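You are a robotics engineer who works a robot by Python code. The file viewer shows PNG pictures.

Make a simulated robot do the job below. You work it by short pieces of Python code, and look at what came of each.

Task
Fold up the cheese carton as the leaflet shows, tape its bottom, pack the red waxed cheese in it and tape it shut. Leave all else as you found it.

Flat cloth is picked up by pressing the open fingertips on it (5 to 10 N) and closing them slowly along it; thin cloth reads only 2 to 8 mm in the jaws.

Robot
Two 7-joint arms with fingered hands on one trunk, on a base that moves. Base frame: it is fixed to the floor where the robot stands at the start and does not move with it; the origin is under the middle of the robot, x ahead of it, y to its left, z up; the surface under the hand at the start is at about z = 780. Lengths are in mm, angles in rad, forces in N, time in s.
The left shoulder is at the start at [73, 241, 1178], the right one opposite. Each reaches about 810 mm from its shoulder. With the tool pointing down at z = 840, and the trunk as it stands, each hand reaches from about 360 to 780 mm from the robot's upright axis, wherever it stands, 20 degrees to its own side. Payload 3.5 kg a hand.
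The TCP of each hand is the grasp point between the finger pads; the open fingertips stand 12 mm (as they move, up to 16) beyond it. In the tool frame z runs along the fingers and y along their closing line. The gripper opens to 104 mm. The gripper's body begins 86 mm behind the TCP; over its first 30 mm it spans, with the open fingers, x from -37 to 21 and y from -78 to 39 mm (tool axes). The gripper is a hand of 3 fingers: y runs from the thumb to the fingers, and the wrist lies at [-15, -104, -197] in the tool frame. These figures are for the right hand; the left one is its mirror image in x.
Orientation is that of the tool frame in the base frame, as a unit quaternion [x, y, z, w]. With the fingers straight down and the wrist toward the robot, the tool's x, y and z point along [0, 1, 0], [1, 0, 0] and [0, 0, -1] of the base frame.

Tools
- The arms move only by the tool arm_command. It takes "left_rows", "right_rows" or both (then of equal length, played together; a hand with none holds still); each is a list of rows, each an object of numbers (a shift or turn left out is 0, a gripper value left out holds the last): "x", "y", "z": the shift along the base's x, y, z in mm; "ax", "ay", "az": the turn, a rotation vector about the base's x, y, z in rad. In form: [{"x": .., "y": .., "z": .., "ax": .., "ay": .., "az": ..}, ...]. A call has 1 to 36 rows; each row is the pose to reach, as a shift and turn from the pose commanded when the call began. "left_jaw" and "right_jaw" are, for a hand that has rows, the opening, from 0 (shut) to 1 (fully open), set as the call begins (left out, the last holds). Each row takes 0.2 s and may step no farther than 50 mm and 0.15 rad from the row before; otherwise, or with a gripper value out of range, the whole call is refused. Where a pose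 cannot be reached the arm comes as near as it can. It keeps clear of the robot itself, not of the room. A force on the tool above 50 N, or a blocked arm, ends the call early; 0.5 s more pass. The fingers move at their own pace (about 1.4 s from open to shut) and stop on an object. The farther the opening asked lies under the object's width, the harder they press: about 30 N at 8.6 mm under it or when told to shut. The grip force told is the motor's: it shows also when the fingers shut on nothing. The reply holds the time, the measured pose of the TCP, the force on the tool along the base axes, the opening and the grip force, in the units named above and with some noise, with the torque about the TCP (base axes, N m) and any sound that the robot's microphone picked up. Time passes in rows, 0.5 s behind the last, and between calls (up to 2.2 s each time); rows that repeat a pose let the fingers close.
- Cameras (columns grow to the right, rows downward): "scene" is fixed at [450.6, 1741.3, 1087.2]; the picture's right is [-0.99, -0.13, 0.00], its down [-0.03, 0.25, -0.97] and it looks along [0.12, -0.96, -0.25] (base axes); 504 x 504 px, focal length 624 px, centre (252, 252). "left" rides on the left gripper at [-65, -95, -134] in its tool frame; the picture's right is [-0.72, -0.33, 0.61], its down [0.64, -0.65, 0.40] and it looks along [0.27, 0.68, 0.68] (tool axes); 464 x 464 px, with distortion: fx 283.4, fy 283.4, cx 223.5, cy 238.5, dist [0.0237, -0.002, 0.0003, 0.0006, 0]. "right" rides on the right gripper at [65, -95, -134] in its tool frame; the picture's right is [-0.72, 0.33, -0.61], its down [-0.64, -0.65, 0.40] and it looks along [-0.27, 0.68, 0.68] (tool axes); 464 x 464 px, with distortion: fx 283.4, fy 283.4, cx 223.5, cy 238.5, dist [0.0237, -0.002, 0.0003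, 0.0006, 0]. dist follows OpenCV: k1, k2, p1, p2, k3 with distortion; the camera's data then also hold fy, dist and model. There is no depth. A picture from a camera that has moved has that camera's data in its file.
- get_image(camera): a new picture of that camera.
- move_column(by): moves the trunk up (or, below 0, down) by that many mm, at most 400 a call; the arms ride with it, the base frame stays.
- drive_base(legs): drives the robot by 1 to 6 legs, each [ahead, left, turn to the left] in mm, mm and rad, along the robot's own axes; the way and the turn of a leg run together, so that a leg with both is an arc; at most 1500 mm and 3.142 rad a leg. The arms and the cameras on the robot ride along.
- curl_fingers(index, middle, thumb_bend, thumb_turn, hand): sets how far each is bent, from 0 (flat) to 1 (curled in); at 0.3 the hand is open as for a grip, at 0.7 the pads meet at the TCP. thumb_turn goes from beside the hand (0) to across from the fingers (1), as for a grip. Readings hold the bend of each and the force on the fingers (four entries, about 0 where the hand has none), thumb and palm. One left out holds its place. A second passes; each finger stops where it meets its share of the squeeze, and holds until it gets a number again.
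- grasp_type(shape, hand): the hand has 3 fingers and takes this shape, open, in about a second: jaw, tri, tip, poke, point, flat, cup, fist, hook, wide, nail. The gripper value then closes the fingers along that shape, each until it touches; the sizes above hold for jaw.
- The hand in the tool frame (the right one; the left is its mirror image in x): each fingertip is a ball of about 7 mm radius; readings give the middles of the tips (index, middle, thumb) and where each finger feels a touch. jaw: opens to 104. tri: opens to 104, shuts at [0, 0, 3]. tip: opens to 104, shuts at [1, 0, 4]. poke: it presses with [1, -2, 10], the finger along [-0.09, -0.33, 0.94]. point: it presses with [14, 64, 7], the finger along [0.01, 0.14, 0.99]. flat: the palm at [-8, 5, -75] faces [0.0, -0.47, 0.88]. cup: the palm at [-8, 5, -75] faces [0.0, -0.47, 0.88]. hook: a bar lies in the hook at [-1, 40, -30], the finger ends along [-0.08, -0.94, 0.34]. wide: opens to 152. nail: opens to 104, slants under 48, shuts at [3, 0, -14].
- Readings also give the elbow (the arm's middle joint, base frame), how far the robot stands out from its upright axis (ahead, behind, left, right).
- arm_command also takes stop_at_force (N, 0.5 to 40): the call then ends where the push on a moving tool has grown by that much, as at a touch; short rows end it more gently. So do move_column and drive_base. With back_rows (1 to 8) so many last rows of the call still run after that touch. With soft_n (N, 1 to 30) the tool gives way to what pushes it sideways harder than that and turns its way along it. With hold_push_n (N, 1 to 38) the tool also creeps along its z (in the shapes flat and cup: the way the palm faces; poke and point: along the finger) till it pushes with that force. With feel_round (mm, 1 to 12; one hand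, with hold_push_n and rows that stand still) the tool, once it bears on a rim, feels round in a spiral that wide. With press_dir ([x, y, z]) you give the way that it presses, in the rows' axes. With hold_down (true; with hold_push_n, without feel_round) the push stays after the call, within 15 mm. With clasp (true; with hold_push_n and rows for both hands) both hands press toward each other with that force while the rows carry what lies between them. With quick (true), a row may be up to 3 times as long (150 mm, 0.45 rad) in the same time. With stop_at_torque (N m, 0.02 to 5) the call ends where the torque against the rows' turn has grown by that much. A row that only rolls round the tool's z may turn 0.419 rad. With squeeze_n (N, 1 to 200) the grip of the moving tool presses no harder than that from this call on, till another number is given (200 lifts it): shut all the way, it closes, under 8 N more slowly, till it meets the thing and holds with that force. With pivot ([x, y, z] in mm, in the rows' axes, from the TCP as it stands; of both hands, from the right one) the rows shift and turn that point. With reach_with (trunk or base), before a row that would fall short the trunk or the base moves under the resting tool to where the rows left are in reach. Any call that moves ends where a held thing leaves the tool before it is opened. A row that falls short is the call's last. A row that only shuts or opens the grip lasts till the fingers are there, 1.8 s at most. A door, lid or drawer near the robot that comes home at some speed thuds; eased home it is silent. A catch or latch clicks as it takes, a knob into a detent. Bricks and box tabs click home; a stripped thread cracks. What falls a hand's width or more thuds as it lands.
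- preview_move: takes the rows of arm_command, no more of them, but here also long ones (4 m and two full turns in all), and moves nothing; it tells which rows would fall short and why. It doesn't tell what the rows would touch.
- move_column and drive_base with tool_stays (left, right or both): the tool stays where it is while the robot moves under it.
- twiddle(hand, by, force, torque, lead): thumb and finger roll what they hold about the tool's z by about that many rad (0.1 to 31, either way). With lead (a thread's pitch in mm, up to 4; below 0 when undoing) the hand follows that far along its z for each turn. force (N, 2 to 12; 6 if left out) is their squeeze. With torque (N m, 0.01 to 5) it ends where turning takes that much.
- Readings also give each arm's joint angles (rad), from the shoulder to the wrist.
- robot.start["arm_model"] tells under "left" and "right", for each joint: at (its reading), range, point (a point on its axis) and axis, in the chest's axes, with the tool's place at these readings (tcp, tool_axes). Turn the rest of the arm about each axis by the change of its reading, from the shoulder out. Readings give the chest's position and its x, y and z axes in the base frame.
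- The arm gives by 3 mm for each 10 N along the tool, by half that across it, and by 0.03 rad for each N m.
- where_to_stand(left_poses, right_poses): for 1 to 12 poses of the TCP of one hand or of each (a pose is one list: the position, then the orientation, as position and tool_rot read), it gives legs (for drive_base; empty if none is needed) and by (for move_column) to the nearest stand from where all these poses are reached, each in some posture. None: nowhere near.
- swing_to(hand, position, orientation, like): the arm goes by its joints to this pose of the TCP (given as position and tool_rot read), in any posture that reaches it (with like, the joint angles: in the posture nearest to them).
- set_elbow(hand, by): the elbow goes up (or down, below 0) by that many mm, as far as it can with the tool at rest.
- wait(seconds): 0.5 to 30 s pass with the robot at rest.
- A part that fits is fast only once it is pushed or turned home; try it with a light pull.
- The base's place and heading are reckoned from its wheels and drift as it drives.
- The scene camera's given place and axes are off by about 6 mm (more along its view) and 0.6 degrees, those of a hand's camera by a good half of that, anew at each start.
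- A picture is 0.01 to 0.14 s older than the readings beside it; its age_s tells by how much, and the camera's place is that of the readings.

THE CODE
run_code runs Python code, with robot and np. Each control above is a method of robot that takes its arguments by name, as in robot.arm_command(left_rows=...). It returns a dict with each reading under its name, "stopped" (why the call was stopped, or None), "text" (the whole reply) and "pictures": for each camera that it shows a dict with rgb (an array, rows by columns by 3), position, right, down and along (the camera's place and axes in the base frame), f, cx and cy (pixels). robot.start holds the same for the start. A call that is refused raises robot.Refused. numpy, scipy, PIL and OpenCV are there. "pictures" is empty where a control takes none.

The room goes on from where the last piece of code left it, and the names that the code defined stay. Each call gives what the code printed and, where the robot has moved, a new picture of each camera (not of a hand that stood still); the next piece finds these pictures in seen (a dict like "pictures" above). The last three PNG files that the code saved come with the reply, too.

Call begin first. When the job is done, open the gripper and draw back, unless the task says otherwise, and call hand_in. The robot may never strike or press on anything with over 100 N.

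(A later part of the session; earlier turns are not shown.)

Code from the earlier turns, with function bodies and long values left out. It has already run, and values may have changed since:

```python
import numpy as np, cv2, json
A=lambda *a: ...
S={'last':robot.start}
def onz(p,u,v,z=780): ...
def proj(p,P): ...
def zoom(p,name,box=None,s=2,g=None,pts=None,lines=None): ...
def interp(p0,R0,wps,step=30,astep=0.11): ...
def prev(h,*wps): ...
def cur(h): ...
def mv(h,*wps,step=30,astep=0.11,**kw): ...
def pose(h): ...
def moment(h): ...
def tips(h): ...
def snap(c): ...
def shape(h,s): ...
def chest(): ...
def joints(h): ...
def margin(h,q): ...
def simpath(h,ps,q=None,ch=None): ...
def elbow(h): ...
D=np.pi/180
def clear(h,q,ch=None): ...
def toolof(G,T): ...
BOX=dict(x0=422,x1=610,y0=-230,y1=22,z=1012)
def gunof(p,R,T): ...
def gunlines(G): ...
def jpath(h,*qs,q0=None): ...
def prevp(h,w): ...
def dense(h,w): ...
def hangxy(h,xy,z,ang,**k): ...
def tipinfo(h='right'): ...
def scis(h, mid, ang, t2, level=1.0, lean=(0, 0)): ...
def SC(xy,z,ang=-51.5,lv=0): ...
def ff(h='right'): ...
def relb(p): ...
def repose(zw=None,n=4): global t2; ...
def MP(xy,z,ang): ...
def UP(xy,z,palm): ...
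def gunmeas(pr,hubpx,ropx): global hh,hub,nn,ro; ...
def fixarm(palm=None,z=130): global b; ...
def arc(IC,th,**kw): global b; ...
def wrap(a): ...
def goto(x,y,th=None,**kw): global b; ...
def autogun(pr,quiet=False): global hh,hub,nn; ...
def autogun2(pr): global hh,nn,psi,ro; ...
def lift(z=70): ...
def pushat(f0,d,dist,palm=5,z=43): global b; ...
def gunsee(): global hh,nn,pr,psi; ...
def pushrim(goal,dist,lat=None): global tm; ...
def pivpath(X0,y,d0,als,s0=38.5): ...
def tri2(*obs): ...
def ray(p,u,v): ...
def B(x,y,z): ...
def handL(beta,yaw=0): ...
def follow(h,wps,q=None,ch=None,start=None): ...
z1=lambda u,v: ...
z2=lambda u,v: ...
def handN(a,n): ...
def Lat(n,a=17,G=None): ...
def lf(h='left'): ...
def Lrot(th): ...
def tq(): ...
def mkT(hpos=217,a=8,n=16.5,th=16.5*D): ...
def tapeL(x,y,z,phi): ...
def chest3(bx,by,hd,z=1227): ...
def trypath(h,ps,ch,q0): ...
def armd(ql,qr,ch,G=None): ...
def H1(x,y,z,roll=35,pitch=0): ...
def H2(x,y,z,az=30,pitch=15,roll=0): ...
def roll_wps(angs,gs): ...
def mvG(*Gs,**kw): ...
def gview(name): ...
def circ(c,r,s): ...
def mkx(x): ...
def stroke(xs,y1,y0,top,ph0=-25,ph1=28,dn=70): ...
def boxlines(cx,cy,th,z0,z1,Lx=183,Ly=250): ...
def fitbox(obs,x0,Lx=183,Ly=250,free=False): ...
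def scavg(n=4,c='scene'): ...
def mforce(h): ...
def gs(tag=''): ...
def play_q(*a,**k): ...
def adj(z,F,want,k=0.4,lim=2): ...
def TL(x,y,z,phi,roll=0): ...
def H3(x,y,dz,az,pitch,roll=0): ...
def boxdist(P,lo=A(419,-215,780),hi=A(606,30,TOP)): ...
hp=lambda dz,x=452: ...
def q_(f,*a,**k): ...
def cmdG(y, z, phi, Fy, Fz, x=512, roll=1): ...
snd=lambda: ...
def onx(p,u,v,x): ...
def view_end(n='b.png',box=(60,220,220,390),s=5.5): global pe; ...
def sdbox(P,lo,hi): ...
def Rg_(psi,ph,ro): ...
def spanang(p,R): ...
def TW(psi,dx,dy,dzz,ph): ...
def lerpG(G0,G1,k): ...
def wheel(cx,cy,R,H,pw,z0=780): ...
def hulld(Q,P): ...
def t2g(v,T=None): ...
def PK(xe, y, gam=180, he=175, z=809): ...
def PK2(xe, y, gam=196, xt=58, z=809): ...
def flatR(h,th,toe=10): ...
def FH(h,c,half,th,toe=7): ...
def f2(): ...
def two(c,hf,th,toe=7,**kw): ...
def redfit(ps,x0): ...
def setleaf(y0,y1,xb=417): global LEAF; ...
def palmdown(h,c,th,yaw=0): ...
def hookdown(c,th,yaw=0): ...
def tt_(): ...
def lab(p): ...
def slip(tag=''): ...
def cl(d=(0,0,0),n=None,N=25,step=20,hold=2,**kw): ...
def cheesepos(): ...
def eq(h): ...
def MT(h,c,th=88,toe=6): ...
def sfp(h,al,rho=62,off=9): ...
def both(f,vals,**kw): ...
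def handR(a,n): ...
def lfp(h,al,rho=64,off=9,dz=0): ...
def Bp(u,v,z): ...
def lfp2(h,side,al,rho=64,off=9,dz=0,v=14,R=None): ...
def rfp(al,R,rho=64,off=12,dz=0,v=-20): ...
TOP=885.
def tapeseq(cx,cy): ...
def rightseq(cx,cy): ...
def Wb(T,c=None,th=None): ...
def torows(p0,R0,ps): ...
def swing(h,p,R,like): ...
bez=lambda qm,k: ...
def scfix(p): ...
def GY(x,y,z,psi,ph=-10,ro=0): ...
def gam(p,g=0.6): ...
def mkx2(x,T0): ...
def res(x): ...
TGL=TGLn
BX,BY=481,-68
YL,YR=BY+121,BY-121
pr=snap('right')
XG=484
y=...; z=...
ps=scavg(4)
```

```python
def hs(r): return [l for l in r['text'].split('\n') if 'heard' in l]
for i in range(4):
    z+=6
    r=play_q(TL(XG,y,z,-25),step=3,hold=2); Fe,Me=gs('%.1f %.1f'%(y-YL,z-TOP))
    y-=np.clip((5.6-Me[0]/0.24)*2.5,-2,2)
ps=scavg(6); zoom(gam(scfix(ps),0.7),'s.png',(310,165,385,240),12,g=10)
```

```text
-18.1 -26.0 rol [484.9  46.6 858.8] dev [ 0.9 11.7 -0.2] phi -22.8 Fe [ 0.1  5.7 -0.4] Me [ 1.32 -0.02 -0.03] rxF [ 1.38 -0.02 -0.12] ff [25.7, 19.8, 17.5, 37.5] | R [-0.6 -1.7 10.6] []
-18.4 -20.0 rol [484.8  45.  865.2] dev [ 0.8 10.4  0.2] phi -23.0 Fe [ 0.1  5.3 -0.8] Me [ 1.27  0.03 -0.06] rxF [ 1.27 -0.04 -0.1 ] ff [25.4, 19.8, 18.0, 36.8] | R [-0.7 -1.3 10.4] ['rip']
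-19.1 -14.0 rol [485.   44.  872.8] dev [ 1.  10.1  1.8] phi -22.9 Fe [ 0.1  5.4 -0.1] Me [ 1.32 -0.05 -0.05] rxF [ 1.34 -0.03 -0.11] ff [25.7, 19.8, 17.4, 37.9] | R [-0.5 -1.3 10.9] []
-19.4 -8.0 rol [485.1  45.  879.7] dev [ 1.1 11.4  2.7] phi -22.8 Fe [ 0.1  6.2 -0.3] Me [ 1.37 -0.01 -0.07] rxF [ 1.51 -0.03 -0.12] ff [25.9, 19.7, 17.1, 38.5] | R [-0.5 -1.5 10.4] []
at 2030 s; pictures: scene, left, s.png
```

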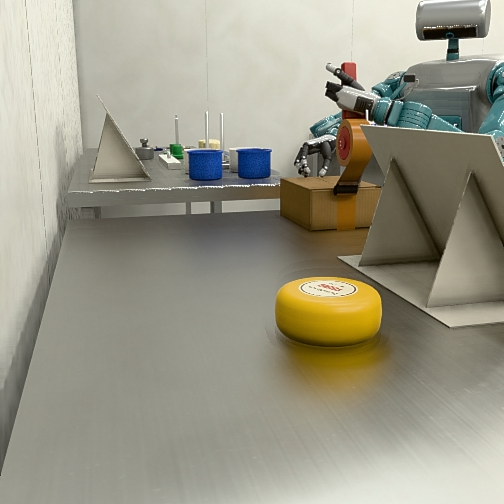

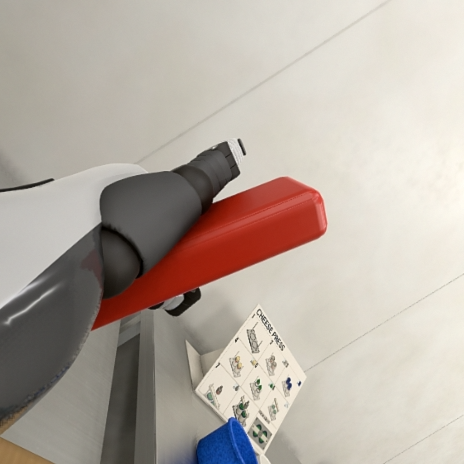

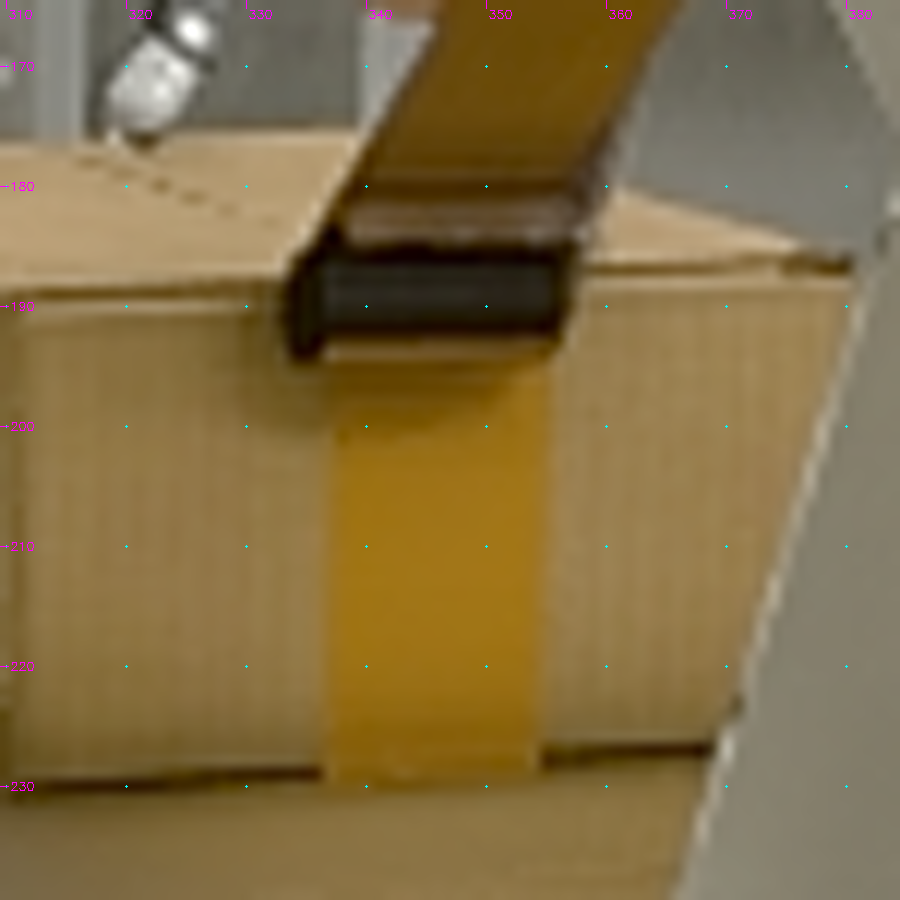

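```python
y=YL-19
for i in range(9):
    z+=2.5
    r=play_q(TL(XG,y,z,-25),step=2.5,hold=2); Fe,Me=gs('%.1f %.1f'%(y-YL,z-TOP))
    if Me[0]<0.45: break
pr=snap('right'); ps=scavg(4); zoom(gam(scfix(ps),0.7),'s.png',(290,140,385,240),9,g=10)
```

```text
-19.0 -5.5 rol [485.6  45.2 881.3] dev [ 1.6 11.2  1.8] phi -22.9 Fe [-0.1  5.4  2. ] Me [ 1.34 -0.01 -0.05] rxF [ 1.44  0.06 -0.1 ] ff [24.7, 19.3, 18.4, 36.1] | R [-0.4 -0.7 10.1] []
-19.0 -3.0 rol [486.4  43.3 885.9] dev [2.4 9.3 3.9] phi -23.1 Fe [-0.3  3.8  3.4] Me [1.14 0.   0.01] rxF [ 1.1   0.15 -0.06] ff [23.7, 19.9, 21.5, 31.5] | R [-0.4 -0.5 10. ] ['rip']
-19.0 -0.5 rol [484.1  40.6 887. ] dev [0.1 6.6 2.5] phi -23.6 Fe [-0.   2.3  4. ] Me [ 0.91  0.02 -0.04] rxF [ 0.75  0.09 -0.04] ff [22.4, 20.5, 24.0, 27.5] | R [ 0.4 -0.7 10.5] []
-19.0 2.0 rol [485.6  39.8 889.5] dev [1.6 5.8 2.5] phi -23.9 Fe [0.2 2.8 1.8] Me [ 0.75 -0.02 -0.01] rxF [ 0.79 -0.   -0.06] ff [22.1, 20.7, 23.7, 26.9] | R [ 0.2 -0.8 10.4] []
-19.0 4.5 rol [485.2  38.1 891.4] dev [1.2 4.1 1.9] phi -24.0 Fe [-0.1  2.7  2.2] Me [ 0.73  0.04 -0.01] rxF [ 0.76  0.06 -0.05] ff [21.6, 20.6, 24.0, 25.7] | R [ 0.  -0.8 10.6] []
-19.0 7.0 rol [485.6  37.6 893.7] dev [1.6 3.6 1.7] phi -24.5 Fe [-0.3  1.4  2.6] Me [ 0.51  0.08 -0.08] rxF [ 0.47  0.13 -0.01] ff [20.1, 20.8, 26.1, 20.9] | R [-0.7 -0.2 10.4] []
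-19.0 9.5 rol [484.5  34.1 896.1] dev [0.5 0.1 1.6] phi -25.1 Fe [-0.1  0.1  0.2] Me [-0.06 -0.03 -0.02] rxF [0.03 0.02 0.  ] ff [19.1, 20.8, 28.6, 13.5] | R [-0.4 -0.1 10.8] []
at 2035 s; pictures: scene, left, s.png
```

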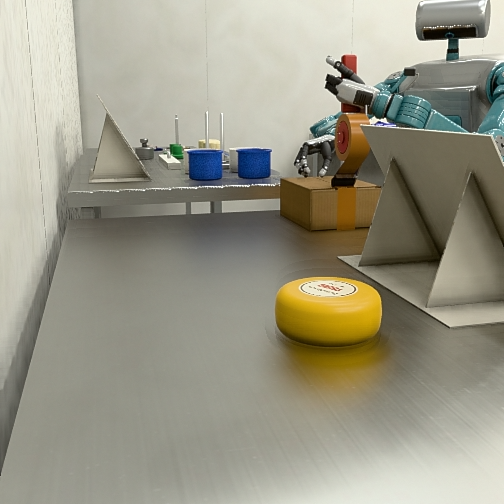

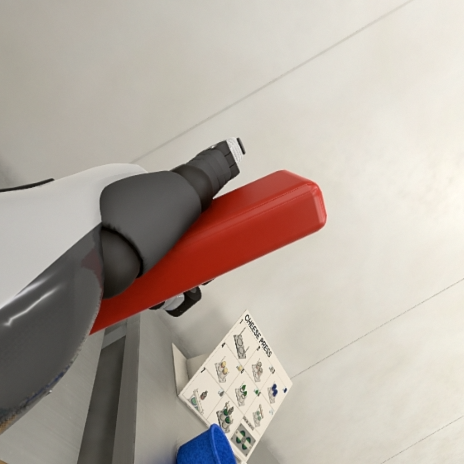

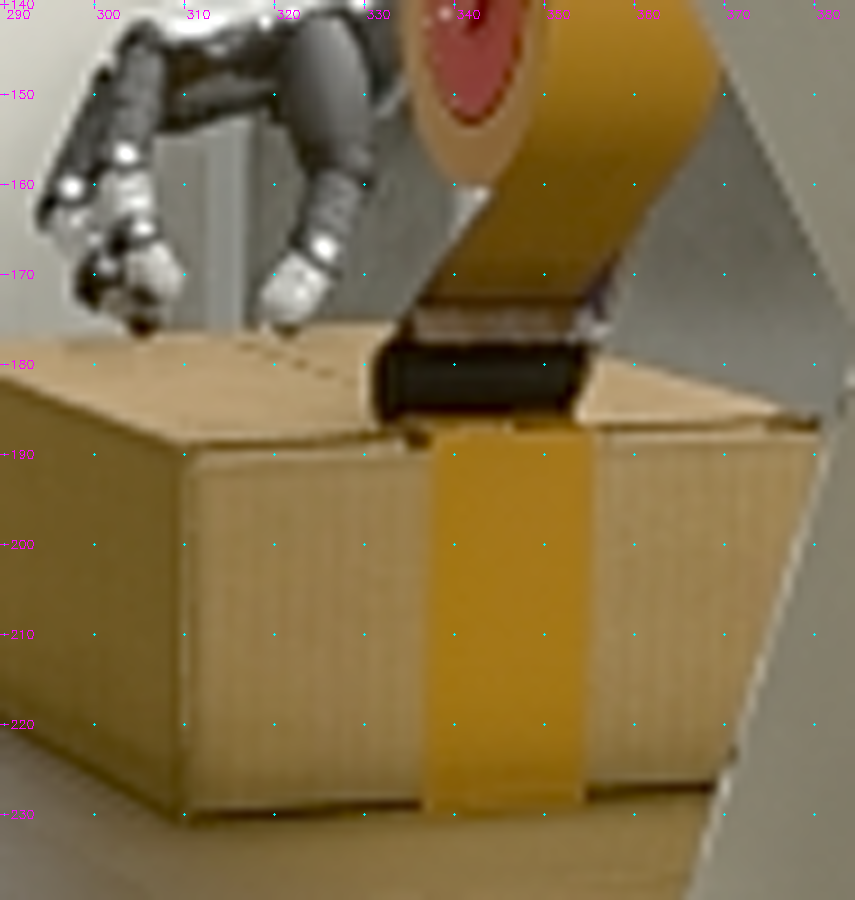

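```python
for i in range(6):
    z-=1.5
    r=play_q(TL(XG,y,z,-25),step=2,hold=3); Fe,Me=gs('%.1f %.1f'%(y-YL,z-TOP))
    if Fe[2]>6: break
ph=-25
for i in range(6):
    y-=8
    r=play_q(TL(XG,y,z,ph),step=4,hold=2); Fe,Me=gs('%.1f %.1f'%(y-YL,z-TOP))
    z=adj(z,Fe[2],7.5,0.35,1.5)
pr=snap('right'); ps=scavg(4); zoom(gam(scfix(ps),0.7),'s.png',(290,140,385,240),9,g=10)
```

```text
-19.0 8.0 rol [484.7  33.8 895.7] dev [ 0.7 -0.2  2.7] phi -25.1 Fe [-0.1  0.2  2.2] Me [ 0.07  0.02 -0.03] rxF [0.13 0.08 0.  ] ff [18.8, 21.1, 29.3, 13.3] | R [ 0.2 -0.6 10. ] []
-19.0 6.5 rol [483.2  33.3 895.1] dev [-0.8 -0.7  3.6] phi -24.8 Fe [ 0.3 -0.2  5.9] Me [ 0.29  0.1  -0.01] rxF [ 0.19  0.04 -0.01] ff [18.4, 21.1, 30.1, 13.0] | R [0.4 0.2 9.8] []
-19.0 5.0 rol [484.3  35.1 893.3] dev [0.3 1.1 3.3] phi -24.7 Fe [ 0.5 -0.3  8.9] Me [ 0.41  0.18 -0.01] rxF [ 0.28  0.04 -0.02] ff [18.1, 21.2, 30.4, 12.5] | R [0.5 0.3 9.6] []
-27.0 5.0 rol [482.8  30.5 893.6] dev [-1.2  4.5  3.6] phi -24.0 Fe [0.4 0.7 8.9] Me [ 0.63  0.23 -0.07] rxF [ 0.56  0.07 -0.03] ff [19.0, 20.1, 28.0, 15.8] | R [0.7 0.4 9.4] []
-35.0 5.5 rol [484.   21.8 894.1] dev [-0.   3.8  3.6] phi -24.1 Fe [-0.2  1.3  8.5] Me [ 0.63  0.28 -0.04] rxF [ 0.69  0.23 -0.02] ff [19.1, 20.1, 28.1, 16.2] | R [0.5 0.2 9.5] []
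-43.0 5.8 rol [484.1  14.9 894. ] dev [0.1 4.9 3.1] phi -24.0 Fe [0.2 0.9 8.5] Me [ 0.67  0.28 -0.02] rxF [ 0.59  0.14 -0.03] ff [19.0, 19.8, 28.1, 16.4] | R [0.6 0.1 9.6] ['rip']
-51.0 6.2 rol [483.4   5.7 894.6] dev [-0.6  3.7  3.4] phi -24.0 Fe [0.2 0.6 7.5] Me [ 0.66  0.24 -0.01] rxF [ 0.48  0.11 -0.02] ff [19.0, 20.0, 28.3, 16.3] | R [0.6 0.  9.7] []
-59.0 6.2 rol [484.   -1.9 894.5] dev [0.  4.1 3.3] phi -24.1 Fe [0.1 1.1 8.1] Me [ 0.63  0.26 -0.07] rxF [ 0.64  0.15 -0.03] ff [19.0, 19.9, 28.2, 16.5] | R [0.4 0.2 9.8] ['rip']
-67.0 6.4 rol [482.5 -12.  893.8] dev [-1.5  2.   2.4] phi -24.4 Fe [0.1 0.8 6.8] Me [ 0.49  0.19 -0.04] rxF [ 0.48  0.12 -0.02] ff [18.9, 19.9, 28.4, 15.7] | R [0.2 0.  9.5] []
at 2044 s; pictures: scene, left, s.png
```

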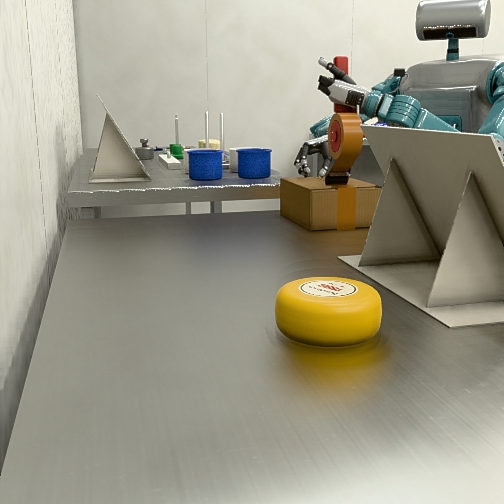

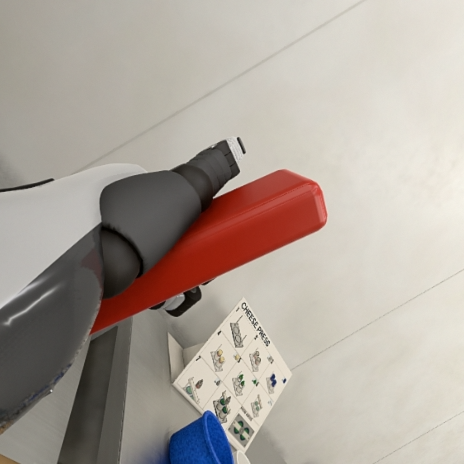

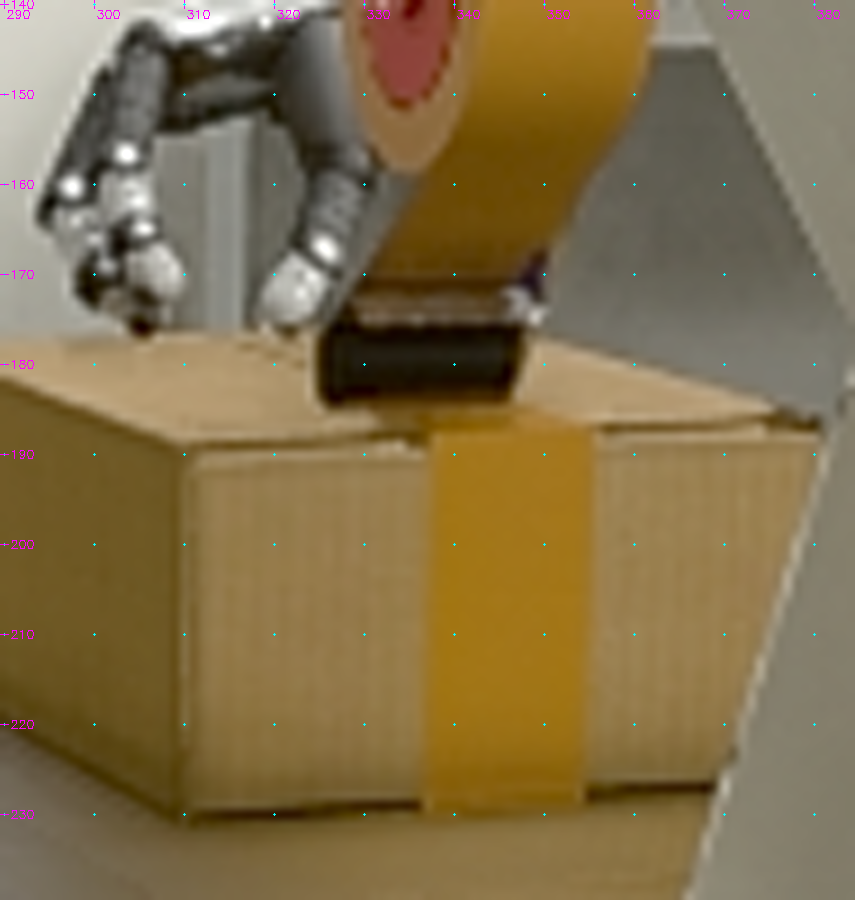

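```python
ro=0
for i in range(10):
    y-=8.5; ro=min(1.2,ro+0.4)
    r=play_q(TL(XG,y,z,ph,ro),step=4,hold=2); Fe,Me=gs('%.1f %.1f'%(y-YL,z-TOP))
    z=adj(z,Fe[2],7.5,0.35,1.5)
print(armd(joints('left'),joints('right'),chest(),gunof(*pose('left'),TGL)))
pr=snap('right'); ps=scavg(4); zoom(gam(scfix(ps),0.7),'s.png',(290,140,385,240),9,g=10); zoom(gam(pr,0.8),'r.png',(0,100,300,400),3,g=20)
```

```text
-75.5 6.2 rol [483.3 -19.6 893.9] dev [-0.7  2.9  2.7] phi -24.3 Fe [0.6 0.8 6.5] Me [ 0.51  0.2  -0.02] rxF [ 0.48 -0.   -0.04] ff [18.9, 19.8, 28.3, 16.0] | R [0.7 0.  9.8] []
-84.0 5.8 rol [484.6 -27.3 894. ] dev [0.6 3.7 3.2] phi -23.9 Fe [0.  1.3 8.3] Me [ 0.72  0.26 -0.02] rxF [ 0.7   0.19 -0.03] ff [18.9, 19.4, 27.8, 17.5] | R [ 0.4 -0.   9.6] ['rip']
-92.5 6.1 rol [485.7 -36.5 893.9] dev [1.7 3.  2.8] phi -23.9 Fe [0.4 0.7 7.3] Me [ 0.63  0.2  -0.01] rxF [ 0.5   0.08 -0.03] ff [18.8, 19.6, 27.7, 16.9] | R [ 0.3 -0.4  9.6] []
-101.0 6.0 rol [484.4 -44.3 893.9] dev [0.4 3.7 2.8] phi -23.9 Fe [0.4 1.1 8. ] Me [ 0.62  0.18 -0.01] rxF [ 0.61  0.11 -0.04] ff [18.8, 19.2, 27.5, 17.0] | R [ 0.6 -0.2  9.3] ['rip']
-109.5 6.2 rol [482.3 -53.6 894.2] dev [-1.7  2.9  3. ] phi -24.1 Fe [0.  0.9 6.5] Me [0.49 0.14 0.  ] rxF [ 0.5   0.16 -0.02] ff [18.8, 19.5, 27.7, 16.7] | R [0.6 0.1 9.7] []
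-118.0 5.9 rol [484.6 -61.  894.6] dev [0.6 4.  3.7] phi -24.0 Fe [0.1 0.6 7.8] Me [ 0.59  0.14 -0.04] rxF [ 0.49  0.16 -0.02] ff [18.7, 19.3, 27.5, 17.1] | R [ 0.  -0.   9.7] ['rip']
-126.5 6.0 rol [484.1 -69.3 894.6] dev [0.1 4.2 3.7] phi -24.1 Fe [0.2 0.6 6.6] Me [0.55 0.14 0.  ] rxF [ 0.45  0.11 -0.03] ff [18.7, 19.3, 27.7, 17.0] | R [ 0.8 -0.5  9.6] []
-135.0 5.6 rol [483.2 -76.8 893.6] dev [-0.8  5.2  2.9] phi -23.8 Fe [-0.3  0.9  8.6] Me [ 0.62  0.21 -0.02] rxF [ 0.6   0.28 -0.01] ff [18.7, 19.2, 27.4, 17.6] | R [ 0.8 -0.3  9.7] []
-143.5 6.0 rol [484.4 -87.5 894.2] dev [0.4 3.  3.1] phi -24.0 Fe [-0.3  0.7  6.5] Me [ 0.55  0.15 -0.01] rxF [ 0.45  0.24 -0.  ] ff [18.7, 19.3, 27.5, 17.3] | R [ 0.5 -0.4 10.2] ['rip']
-152.0 5.7 rol [484.1 -95.1 894.2] dev [0.1 3.9 3.6] phi -23.9 Fe [-0.1  0.7  8.6] Me [ 0.62  0.18 -0.04] rxF [ 0.54  0.23 -0.01] ff [18.7, 19.0, 27.4, 17.8] | R [ 1.   0.1 10. ] []
(97, 69)
at 2055 s; pictures: scene, left, s.png, r.png
```

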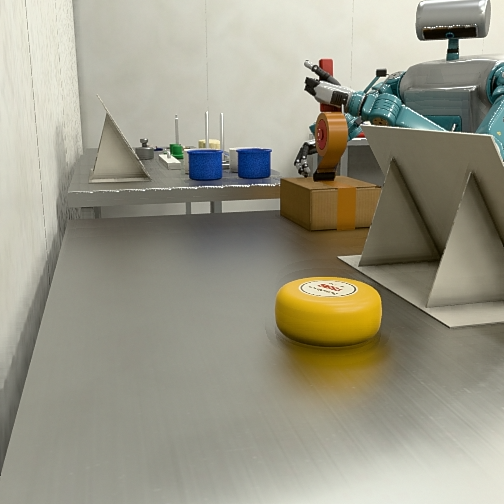

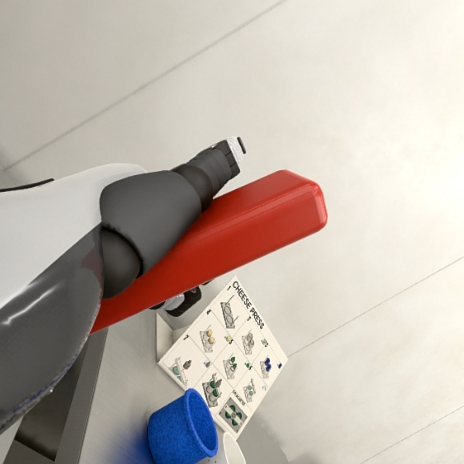

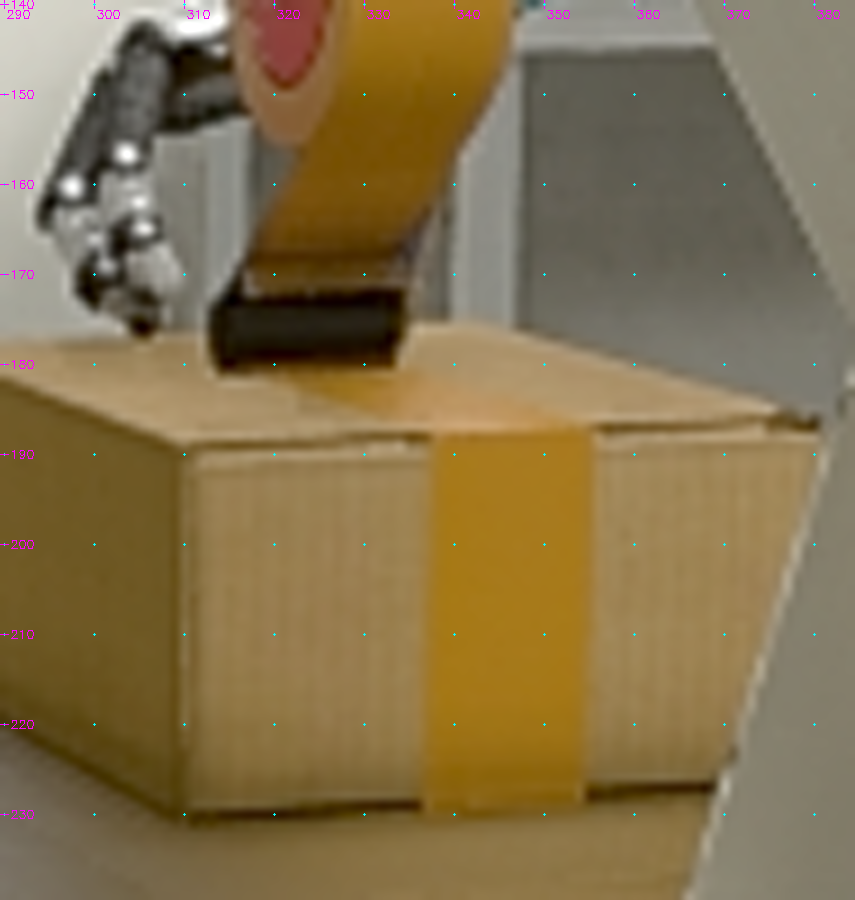

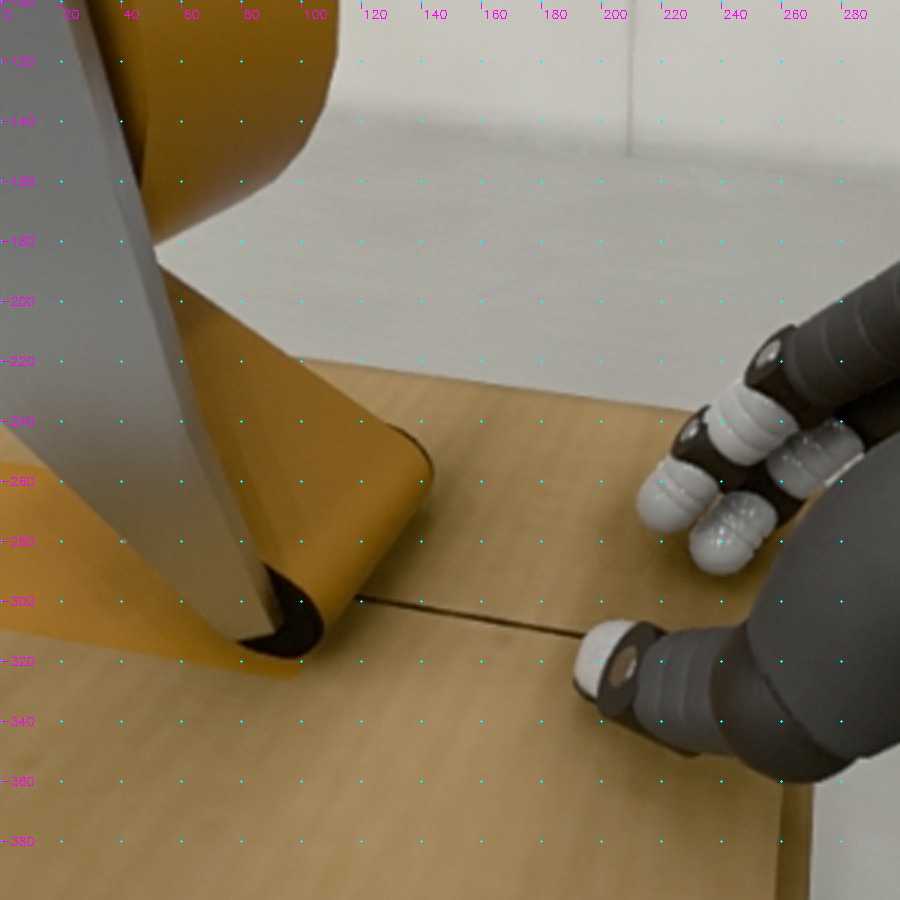

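```python
for nm,uv in (('near',(0,308)),('near',(50,317)),('near',(98,325.5)),('far',(0,254)),('far',(14,255.5)),('seam',(120,299)),('seam',(190,311.5))): print(nm,onz(pr,*uv,886))
print('roller near cap',onz(pr,93,304,897),'far end',onz(pr,134,253,897))
```

```text
near [450.98 -34.01 886.  ]
near [451.06 -66.52 886.  ]
near [451.3 -96.6 886. ]
far [496.24   8.24 886.  ]
far [497.03  -2.58 886.  ]
seam [473.3  -98.75 886.  ]
seam [ 473.16 -145.26  886.  ]
roller near cap [456.74 -92.52 897.  ] far end [507.9  -93.45 897.  ]
at 2055 s; pictures: none, as the robot has not moved
```

```python
Gc=gunof(*pose('left'),TGL)
zoom(gam(pr,0.8),'r.png',(0,200,200,360),5,g=10,lines=gunlines(Gc)+[(A(473.2,-40,886),A(473.2,-160,886))])
pf=scfix(ps); print(proj(pf,[A(473.2,-93,897),A(473.2+25.5,-93,897),A(473.2,YL,885),A(473.2,YR,885),A(473.2+92,YR,883),A(473.2+92,YL,883)]),proj(pf,Gc[0]+Gc[1]@A(0,25.5,0)),pr['position'])
```

```text
[[322.12 175.75]
 [312.93 176.02]
 [343.09 187.54]
 [309.94 176.2 ]
 [278.13 177.87]
 [306.89 189.63]] [[308.68 177.3 ]] [ 354.82 -181.16 1022.3 ]
at 2055 s; pictures: r.png
```

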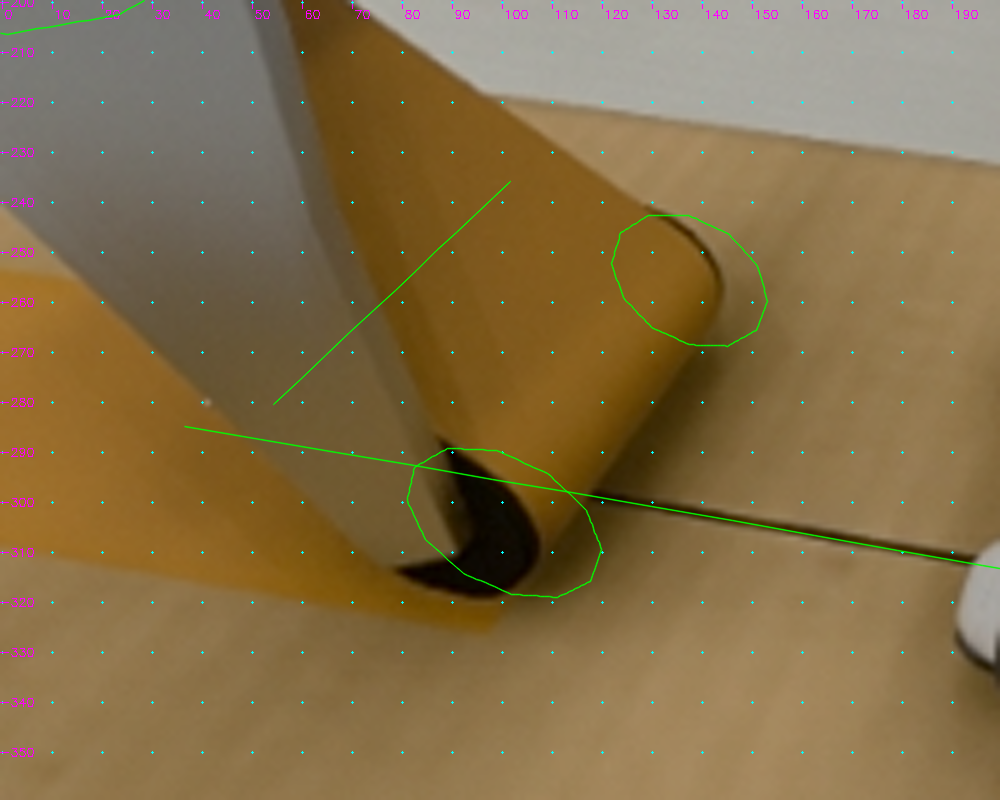

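```python
SX=473.2; BOX.update(x0=SX-92,x1=SX+92,z=887)
h1=H1(BX-2,YR+30,TOP+6,40,13)
P1=H1(BX-2,YR+5,TOP+50,40,13); P2=H1(400,YR-70,TOP+80,40,13)
h3=lambda dx,dy,dz:H3(SX-54+dx,BY+dy,dz,30,14)
P3=(A(350,-250,945),h3(0,0,0)[1])
wps=[P1,P2,P3,h3(-50,-40,45),h3(0,0,30),h3(0,0,0)]
ps_=interp(*cur('right'),wps,40,0.2); o=simpath('right',ps_); Gc=gunof(*pose('left'),TGL)
for x_,pp in list(zip(o,ps_)): print(np.round(pp[0]),round(x_[1]),x_[0],round(margin('right',x_[0]),2),clear('right',x_[0]),armd(joints('left'),x_[0],chest(),Gc),np.round(x_[3][5]))
print(prev('right',*interp(*cur('right'),wps,150,0.5))['text'].split('\n')[0])
```

```text
[ 479. -172.  913.] 0 [ 1.23  0.32 -1.22  1.72  0.17 -1.22  1.92] 0.72 (438, 145, 44) (103, 79) [ 333. -291. 1033.]
[ 479. -184.  935.] 0 [ 1.23  0.35 -1.16  1.78  0.21 -1.27  1.86] 0.73 (452, 149, 69) (109, 89) [ 333. -304. 1055.]
[ 453. -209.  945.] 0 [ 1.18  0.41 -1.12  1.95  0.21 -1.37  1.86] 0.56 (481, 177, 89) (134, 115) [ 307. -329. 1065.]
[ 426. -234.  955.] 0 [ 1.13  0.48 -1.08  2.11  0.21 -1.46  1.85] 0.4 (511, 187, 111) (157, 145) [ 280. -354. 1075.]
[ 400. -259.  965.] 0 [ 1.1   0.53 -1.04  2.27  0.22 -1.54  1.86] 0.25 (542, 197, 135) (182, 177) [ 254. -379. 1085.]
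[ 393. -258.  962.] 0 [ 1.05  0.52 -1.12  2.31 -0.01 -1.55  1.8 ] 0.2 (541, 192, 130) (178, 179) [ 230. -374. 1061.]
[ 386. -256.  959.] 0 [ 0.97  0.5  -1.17  2.33 -0.26 -1.52  1.72] 0.19 (540, 186, 125) (174, 183) [ 209. -371. 1036.]
[ 379. -255.  956.] 0 [ 0.88  0.49 -1.22  2.32 -0.5  -1.46  1.63] 0.19 (539, 179, 121) (171, 188) [ 192. -368. 1008.]
[ 371. -254.  954.] 0 [ 0.79  0.49 -1.25  2.29 -0.74 -1.36  1.58] 0.22 (538, 170, 118) (169, 194) [ 180. -367.  978.]
[ 364. -253.  951.] 0 [ 0.71  0.49 -1.27  2.24 -0.97 -1.26  1.56] 0.27 (537, 160, 115) (168, 201) [ 172. -367.  949.]
[ 357. -251.  948.] 0 [ 0.66  0.5  -1.29  2.18 -1.19 -1.17  1.58] 0.34 (537, 999, 113) (168, 208) [ 169. -369.  920.]
[ 350. -250.  945.] 0 [ 0.62  0.51 -1.31  2.1  -1.41 -1.1   1.63] 0.41 (536, 999, 112) (169, 214) [ 170. -371.  891.]
[ 356. -214.  934.] 0 [ 0.62  0.38 -1.29  1.96 -1.44 -1.07  1.64] 0.55 (499, 999, 83) (141, 186) [ 175. -335.  881.]
[ 361. -177.  923.] 0 [ 0.64  0.26 -1.28  1.82 -1.47 -1.05  1.67] 0.66 (461, 999, 59) (116, 160) [ 181. -299.  870.]
[ 367. -141.  913.] 0 [ 0.66  0.14 -1.29  1.65 -1.5  -1.04  1.72] 0.54 (423, 999, 45) (91, 137) [ 187. -263.  859.]
[ 372. -105.  902.] 0 [ 0.7   0.02 -1.3   1.46 -1.53 -1.05  1.8 ] 0.42 (386, 93, 35) (71, 116) [ 192. -226.  848.]
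[397. -85. 894.] 0 [ 0.77 -0.05 -1.31  1.29 -1.54 -1.04  1.9 ] 0.36 (360, 75, 10) (68, 86) [ 217. -206.  841.]
[422. -65. 887.] 0 [ 0.85 -0.13 -1.33  1.08 -1.54 -1.04  2.03] 0.27 (335, 47, -16) (65, 57) [ 242. -186.  833.]
[422. -65. 857.] 0 [ 0.85 -0.17 -1.38  0.93 -1.58 -1.09  2.16] 0.23 (333, 17, -22) (88, 58) [ 242. -186.  803.]
every row is in reach
at 2055 s; pictures: scene
```

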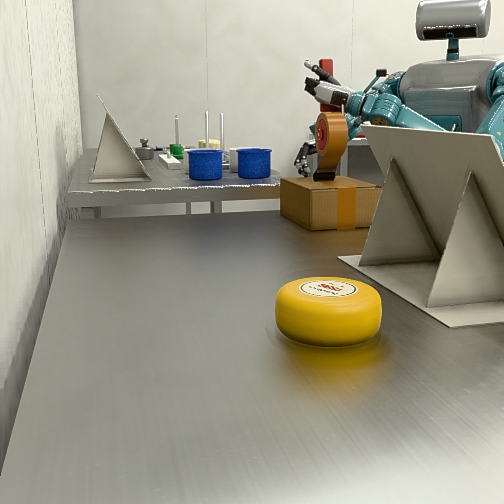

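```python
r=q_(mv,'right',H1(BX-2,YR+28,TOP+16,40,13),step=3,hold=2); gs('released')
pr=snap('right'); zoom(gam(pr,0.8),'r.png',(0,150,300,450),3)
q_(mv,'right',P1,P2,P3,step=25,astep=0.09)
q_(shape,'right','hook'); print(S['last']['right_fingertips'],joints('right'))
r=q_(mv,'right',h3(-50,-40,45),step=20)
r=q_(mv,'right',h3(0,0,25),step=12,stop_at_force=3); print(tips('right')); gs()
```

```text
released rol [483.6 -94.9 894.3] dev [-0.4  4.1  3.7] phi -23.9 Fe [-0.4  0.9  8.4] Me [0.63 0.21 0.  ] rxF [ 0.59  0.32 -0.01] ff [18.6, 19.0, 27.9, 17.4] | R [ 0.1 -0.1 -0. ] []
[[7.7, 37.4, -15.4], [-10.2, 39.2, -8.7], [50.2, 48.7, -42.5]] [ 1.2   0.48 -1.93  2.1  -1.17 -1.62  1.78]
[[409.52 -63.74 917.81]
 [424.1  -75.65 920.43]
 [372.39 -38.11 938.16]]
 rol [484.1 -95.6 894.3] dev [0.1 3.4 3.6] phi -24.1 Fe [-0.8  0.5  9.4] Me [0.64 0.26 0.  ] rxF [0.54 0.43 0.02] ff [18.3, 19.1, 28.4, 17.3] | R [-0.8 -1.  -0.4] []
at 2068 s; pictures: scene, right, r.png
```

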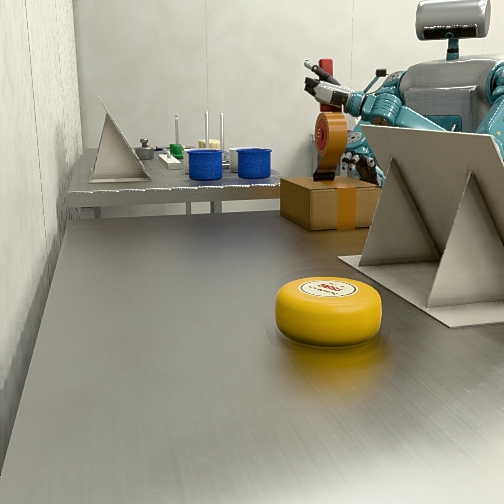

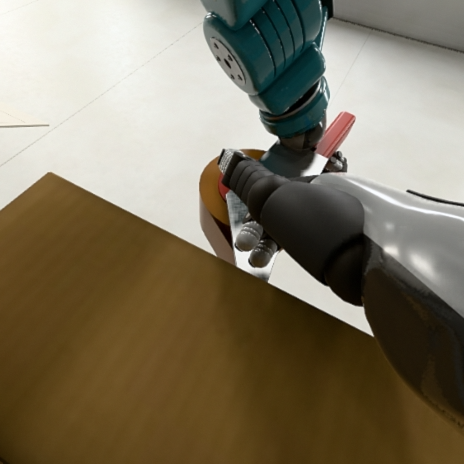

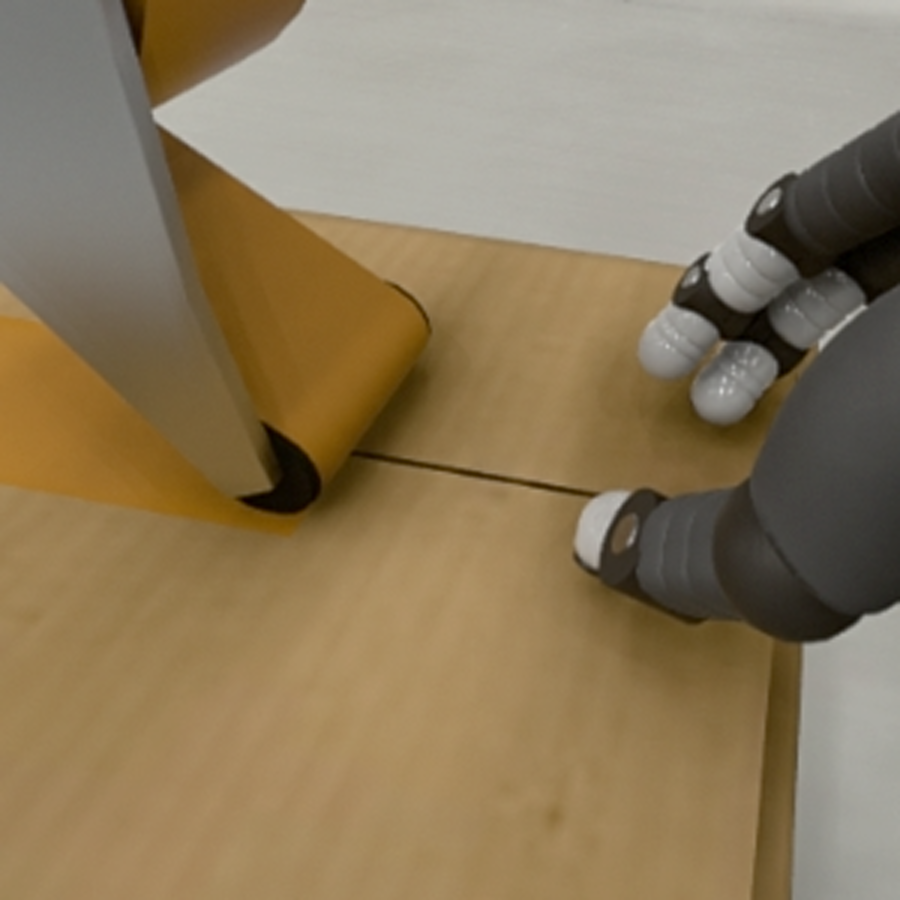

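```python
for dz in (8,3,0,-2,-4,-6,-8):
    r=q_(mv,'right',h3(0,0,dz),step=4,stop_at_force=14,hold=2)
    F=mforce('right'); print(dz,np.round(F,1),tips('right')[:2,2],S['last']['right_finger forces'])
    if r['stopped'] or F[2]>12: break
gs(); print(joints('right'),elbow('right'),joints('left'),elbow('left'))
Ls=[TL(480,BY-60,TOP+5,5,1),TL(480,YR,TOP+5,28,1),TL(480,YR,TOP-60,30,1),TL(480,YR-25,TOP-80,18,1),(A(510,YR-25,TOP-80),Rg_(-30,18,1))]
o=simpath('left',[toolof(G,TGL) for G in Ls]); print([armd(x_[0],joints('right'),chest(),G) for x_,G in zip(o,Ls)],clear('right',joints('right')))
```

```text
8 [-0.1 -0.1 -0.1] [900.79 903.44] [0.0, 0.1, 0.0, 0.1, 0.0, 0.0]
3 [-0.3  0.1  0. ] [896.39 899.04] [0.0, 0.0, 0.0, 0.1, 0.1, 0.0]
0 [-0.  -0.2 -0. ] [892.91 895.53] [0.0, 0.0, 0.0, 0.0, 0.0, 0.0]
-2 [-0.2 -0.1 -0.1] [892.01 894.63] [0.0, 0.0, 0.0, 0.1, 0.0, 0.1]
-4 [ 0.2 -0.2  1.2] [891.16 893.13] [1.1, 0.1, 0.0, 0.1, 0.0, 0.0]
-6 [-0.2 -0.5  4.1] [890.27 891.91] [3.6, 0.5, 0.1, 0.0, 0.0, 0.0]
-8 [-0.6 -0.8  7.4] [890.05 891.65] [7.3, 0.5, 0.1, 0.0, 0.1, 0.0]
 rol [483.5 -96.  894.3] dev [-0.5  3.   3.6] phi -24.1 Fe [-0.1  1.   8.4] Me [ 0.62  0.18 -0.03] rxF [ 0.6   0.23 -0.02] ff [18.4, 18.9, 28.0, 17.5] | R [-0.6 -0.8  7.4] []
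[ 0.98 -0.18 -1.65  0.89 -1.32 -1.25  2.21] [ 202.88 -434.67  922.1 ] [ 1.    0.31 -0.45  1.46  1.7  -0.43  0.8 ] [103.41  35.87 947.7 ]
[(88, 58), (83, 86), (50, 91), (41, 95), (44, 118)] (334, 10, -20)
at 2076 s; pictures: scene, right
```

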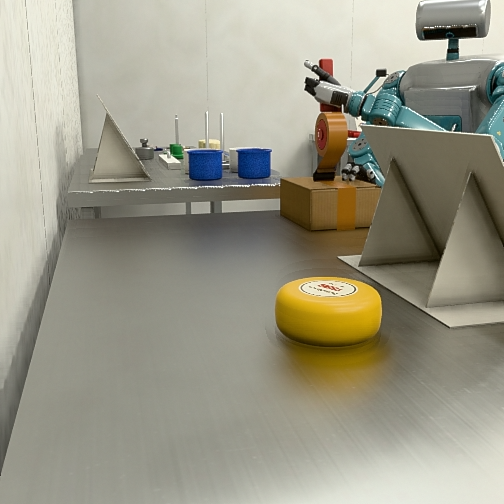

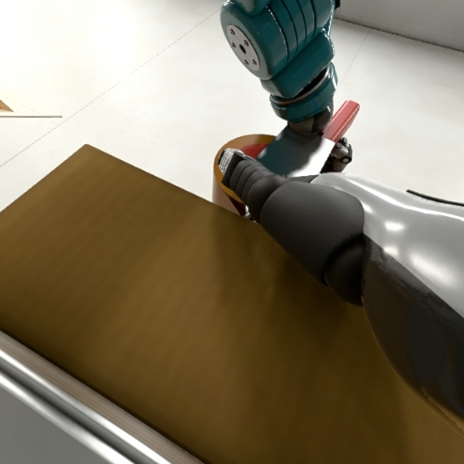

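```python
for dz in (-10,-11.5):
    r=q_(mv,'right',h3(0,0,dz),step=4,stop_at_force=14,hold=2)
    F=mforce('right'); print(dz,np.round(F,1))
    if r['stopped'] or F[2]>12: break
ZT=TOP+9.3
def geo(phi):
    c,s=np.cos(phi*D),np.sin(phi*D); fw=A(-c,-s); up=A(-s,c)
    r=-(80*fw+205*up); t=A(-r[1],r[0])/np.linalg.norm(r); com=r+(16.5*fw+135*up)
    return r,t,-4.05*com[0]/220
def cmd2(y,z,phi,Fy,Fz,x,roll=1.2,c=5.0):
    r,t,mg=geo(phi); F=A(Fy,Fz); d=c*t*(t@F+mg-geo(-25)[2])+0.44*F
    p=A(y,z)-d; return TL(x,p[0],p[1],phi,roll)
def est():
    T=pose('left'); G=gunof(*T,TGL); F=mforce('left'); M=moment('left')
    g=G[0]+G[1]@A(80,0,205); Mg=M+np.cross((T[0]-g)/1000,F)
    ph=np.arctan2(-G[1][1,2],G[1][2,2])/D; r,t,mg=geo(ph)
    d=(Mg[0]-geo(-25)[2]*0.22)*14.4
    return G[0][1:]+t*d, ph+d/220/D
print(cmd2(0,ZT,-25,0.9,8,484)[0]-A(0,0,TOP),y,z-TOP,est())
yt=y+5.0; zi=0; xg=484
ph=-25
for i in range(12):
    yt-=4.5; ph+=2.6; xg=max(480.5,xg-0.4)
    r=play_q(cmd2(yt,ZT+zi,ph,0.9,7,xg),step=4,astep=0.03,hold=2); Fe,Me=gs('%.1f %.0f %.1f'%(yt-YR,ph,zi)); e=est(); print('     est',np.round(e[0]-A(YR,ZT),1),round(e[1],1))
    t=geo(ph)[1]; k=0.44+5*t[1]**2
    zi+=np.clip((Fe[2]-7)*k*0.6,-2.5,2.5)
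    if any('snap' in s_ for s_ in hs(r)): print('SNAP'); break
```

```text
-10 [-0.  -0.9 10.6]
-11.5 [ 0.4 -1.  13.9]
[484.    -2.31   5.9 ] -99.0 6.039500000000089 (array([-93.33, 894.14]), np.float64(-23.34003309443881))
90.5 -22 0.0 rol [ 483.9 -101.1  894.2] dev [0.3 1.3 2.9] phi -22.0 Fe [0.1 0.7 5. ] Me [ 0.43  0.11 -0.01] rxF [ 0.43  0.09 -0.02] ff [18.7, 19.2, 27.7, 17.0] | R [ 0.7 -0.3 15.8] ['rip']
     est [89.7 -0.2] -21.5
86.0 -20 -0.5 rol [ 484.7 -107.3  893.2] dev [1.5 0.8 2.7] phi -19.4 Fe [0.1 0.5 4.1] Me [ 0.42  0.08 -0.06] rxF [ 0.39  0.07 -0.02] ff [18.8, 19.2, 27.7, 17.2] | R [ 1.3 -0.4 17.4] []
     est [83.7 -1. ] -18.9
81.5 -17 -1.3 rol [ 483.6 -111.4  893.3] dev [0.8 2.3 3.8] phi -16.5 Fe [-0.2  0.6  5.5] Me [0.6  0.13 0.03] rxF [0.55 0.18 0.  ] ff [19.0, 18.9, 26.8, 18.7] | R [ 1.2 -0.9 17.7] []
     est [80.7 -0.7] -15.7
77.0 -15 -1.7 rol [ 483.2 -116.9  892.3] dev [0.8 2.6 3.7] phi -13.7 Fe [0.1 0.1 5.6] Me [ 0.56  0.06 -0.01] rxF [ 0.51  0.11 -0.01] ff [18.9, 19.0, 27.2, 18.0] | R [ 1.  -0.4 17.8] []
     est [74.5 -1.7] -13.1
72.5 -12 -2.2 rol [ 482.3 -122.9  892.1] dev [0.3 2.2 4.4] phi -11.1 Fe [0.2 0.3 5.8] Me [ 0.72  0.07 -0.04] rxF [ 0.65  0.08 -0.03] ff [19.5, 18.8, 25.8, 20.1] | R [ 1.2 -1.5 18.2] ['rip']
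     est [70.2 -1.4] -10.0
68.0 -9 -2.6 rol [ 481.8 -127.2  891.4] dev [0.2 3.4 4.7] phi -8.0 Fe [-0.2  0.3  6.7] Me [0.9  0.12 0.  ] rxF [0.82 0.21 0.01] ff [19.8, 18.7, 25.2, 21.8] | R [ 1.  -0.7 17.6] []
     est [67.3 -1.6] -6.6
63.5 -7 -2.7 rol [ 481.4 -132.4  889.7] dev [0.2 3.8 3.9] phi -5.5 Fe [-0.2  0.2  6.2] Me [ 0.95  0.1  -0.02] rxF [0.79 0.18 0.01] ff [20.3, 18.8, 24.8, 23.1] | R [ 0.7 -0.1 17.6] []
     est [62.9 -2.8] -3.8
59.0 -4 -3.0 rol [ 481.8 -138.7  890.3] dev [1.  3.  5.6] phi -3.1 Fe [0.2 0.6 6.9] Me [0.97 0.15 0.01] rxF [ 1.02  0.12 -0.04] ff [20.4, 18.7, 25.0, 23.3] | R [ 0.5 -0.6 17.7] []
     est [56.1 -2.1] -1.5
54.5 -2 -3.1 rol [ 480.3 -143.1  889.1] dev [-0.2  4.   5.3] phi -0.4 Fe [0.2 0.3 5.8] Me [0.89 0.11 0.01] rxF [ 0.87  0.09 -0.04] ff [21.0, 18.8, 24.4, 24.1] | R [ 0.7 -0.7 18.4] ['rip']
     est [51.1 -3.2] 1.1
50.0 1 -3.8 rol [ 480.  -147.3  888. ] dev [-0.5  5.1  6. ] phi 2.4 Fe [-0.1  0.7  6.5] Me [ 1.21  0.05 -0.03] rxF [ 1.12  0.17 -0.01] ff [21.9, 18.7, 22.7, 27.2] | R [ 1.  -0.6 17.7] []
     est [50.3 -2.5] 4.9
45.5 4 -4.2 rol [ 478.9 -154.1  885.9] dev [-1.6  3.6  5.3] phi 5.0 Fe [-0.1  0.   6.6] Me [ 1.27  0.09 -0.05] rxF [1.06 0.18 0.01] ff [22.1, 18.7, 22.5, 27.8] | R [ 1.1 -0.6 17.9] []
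     est [43.9 -3.9] 7.6
41.0 6 -4.5 rol [ 479.8 -157.7  886.2] dev [-0.7  5.1  7. ] phi 7.9 Fe [-0.4  1.   6.3] Me [ 1.31  0.08 -0.01] rxF [1.24 0.22 0.04] ff [22.4, 18.7, 21.9, 28.7] | R [ 1.2 -0.9 17.8] []
     est [40.8 -2.7] 10.8
at 2096 s; pictures: scene, left
```

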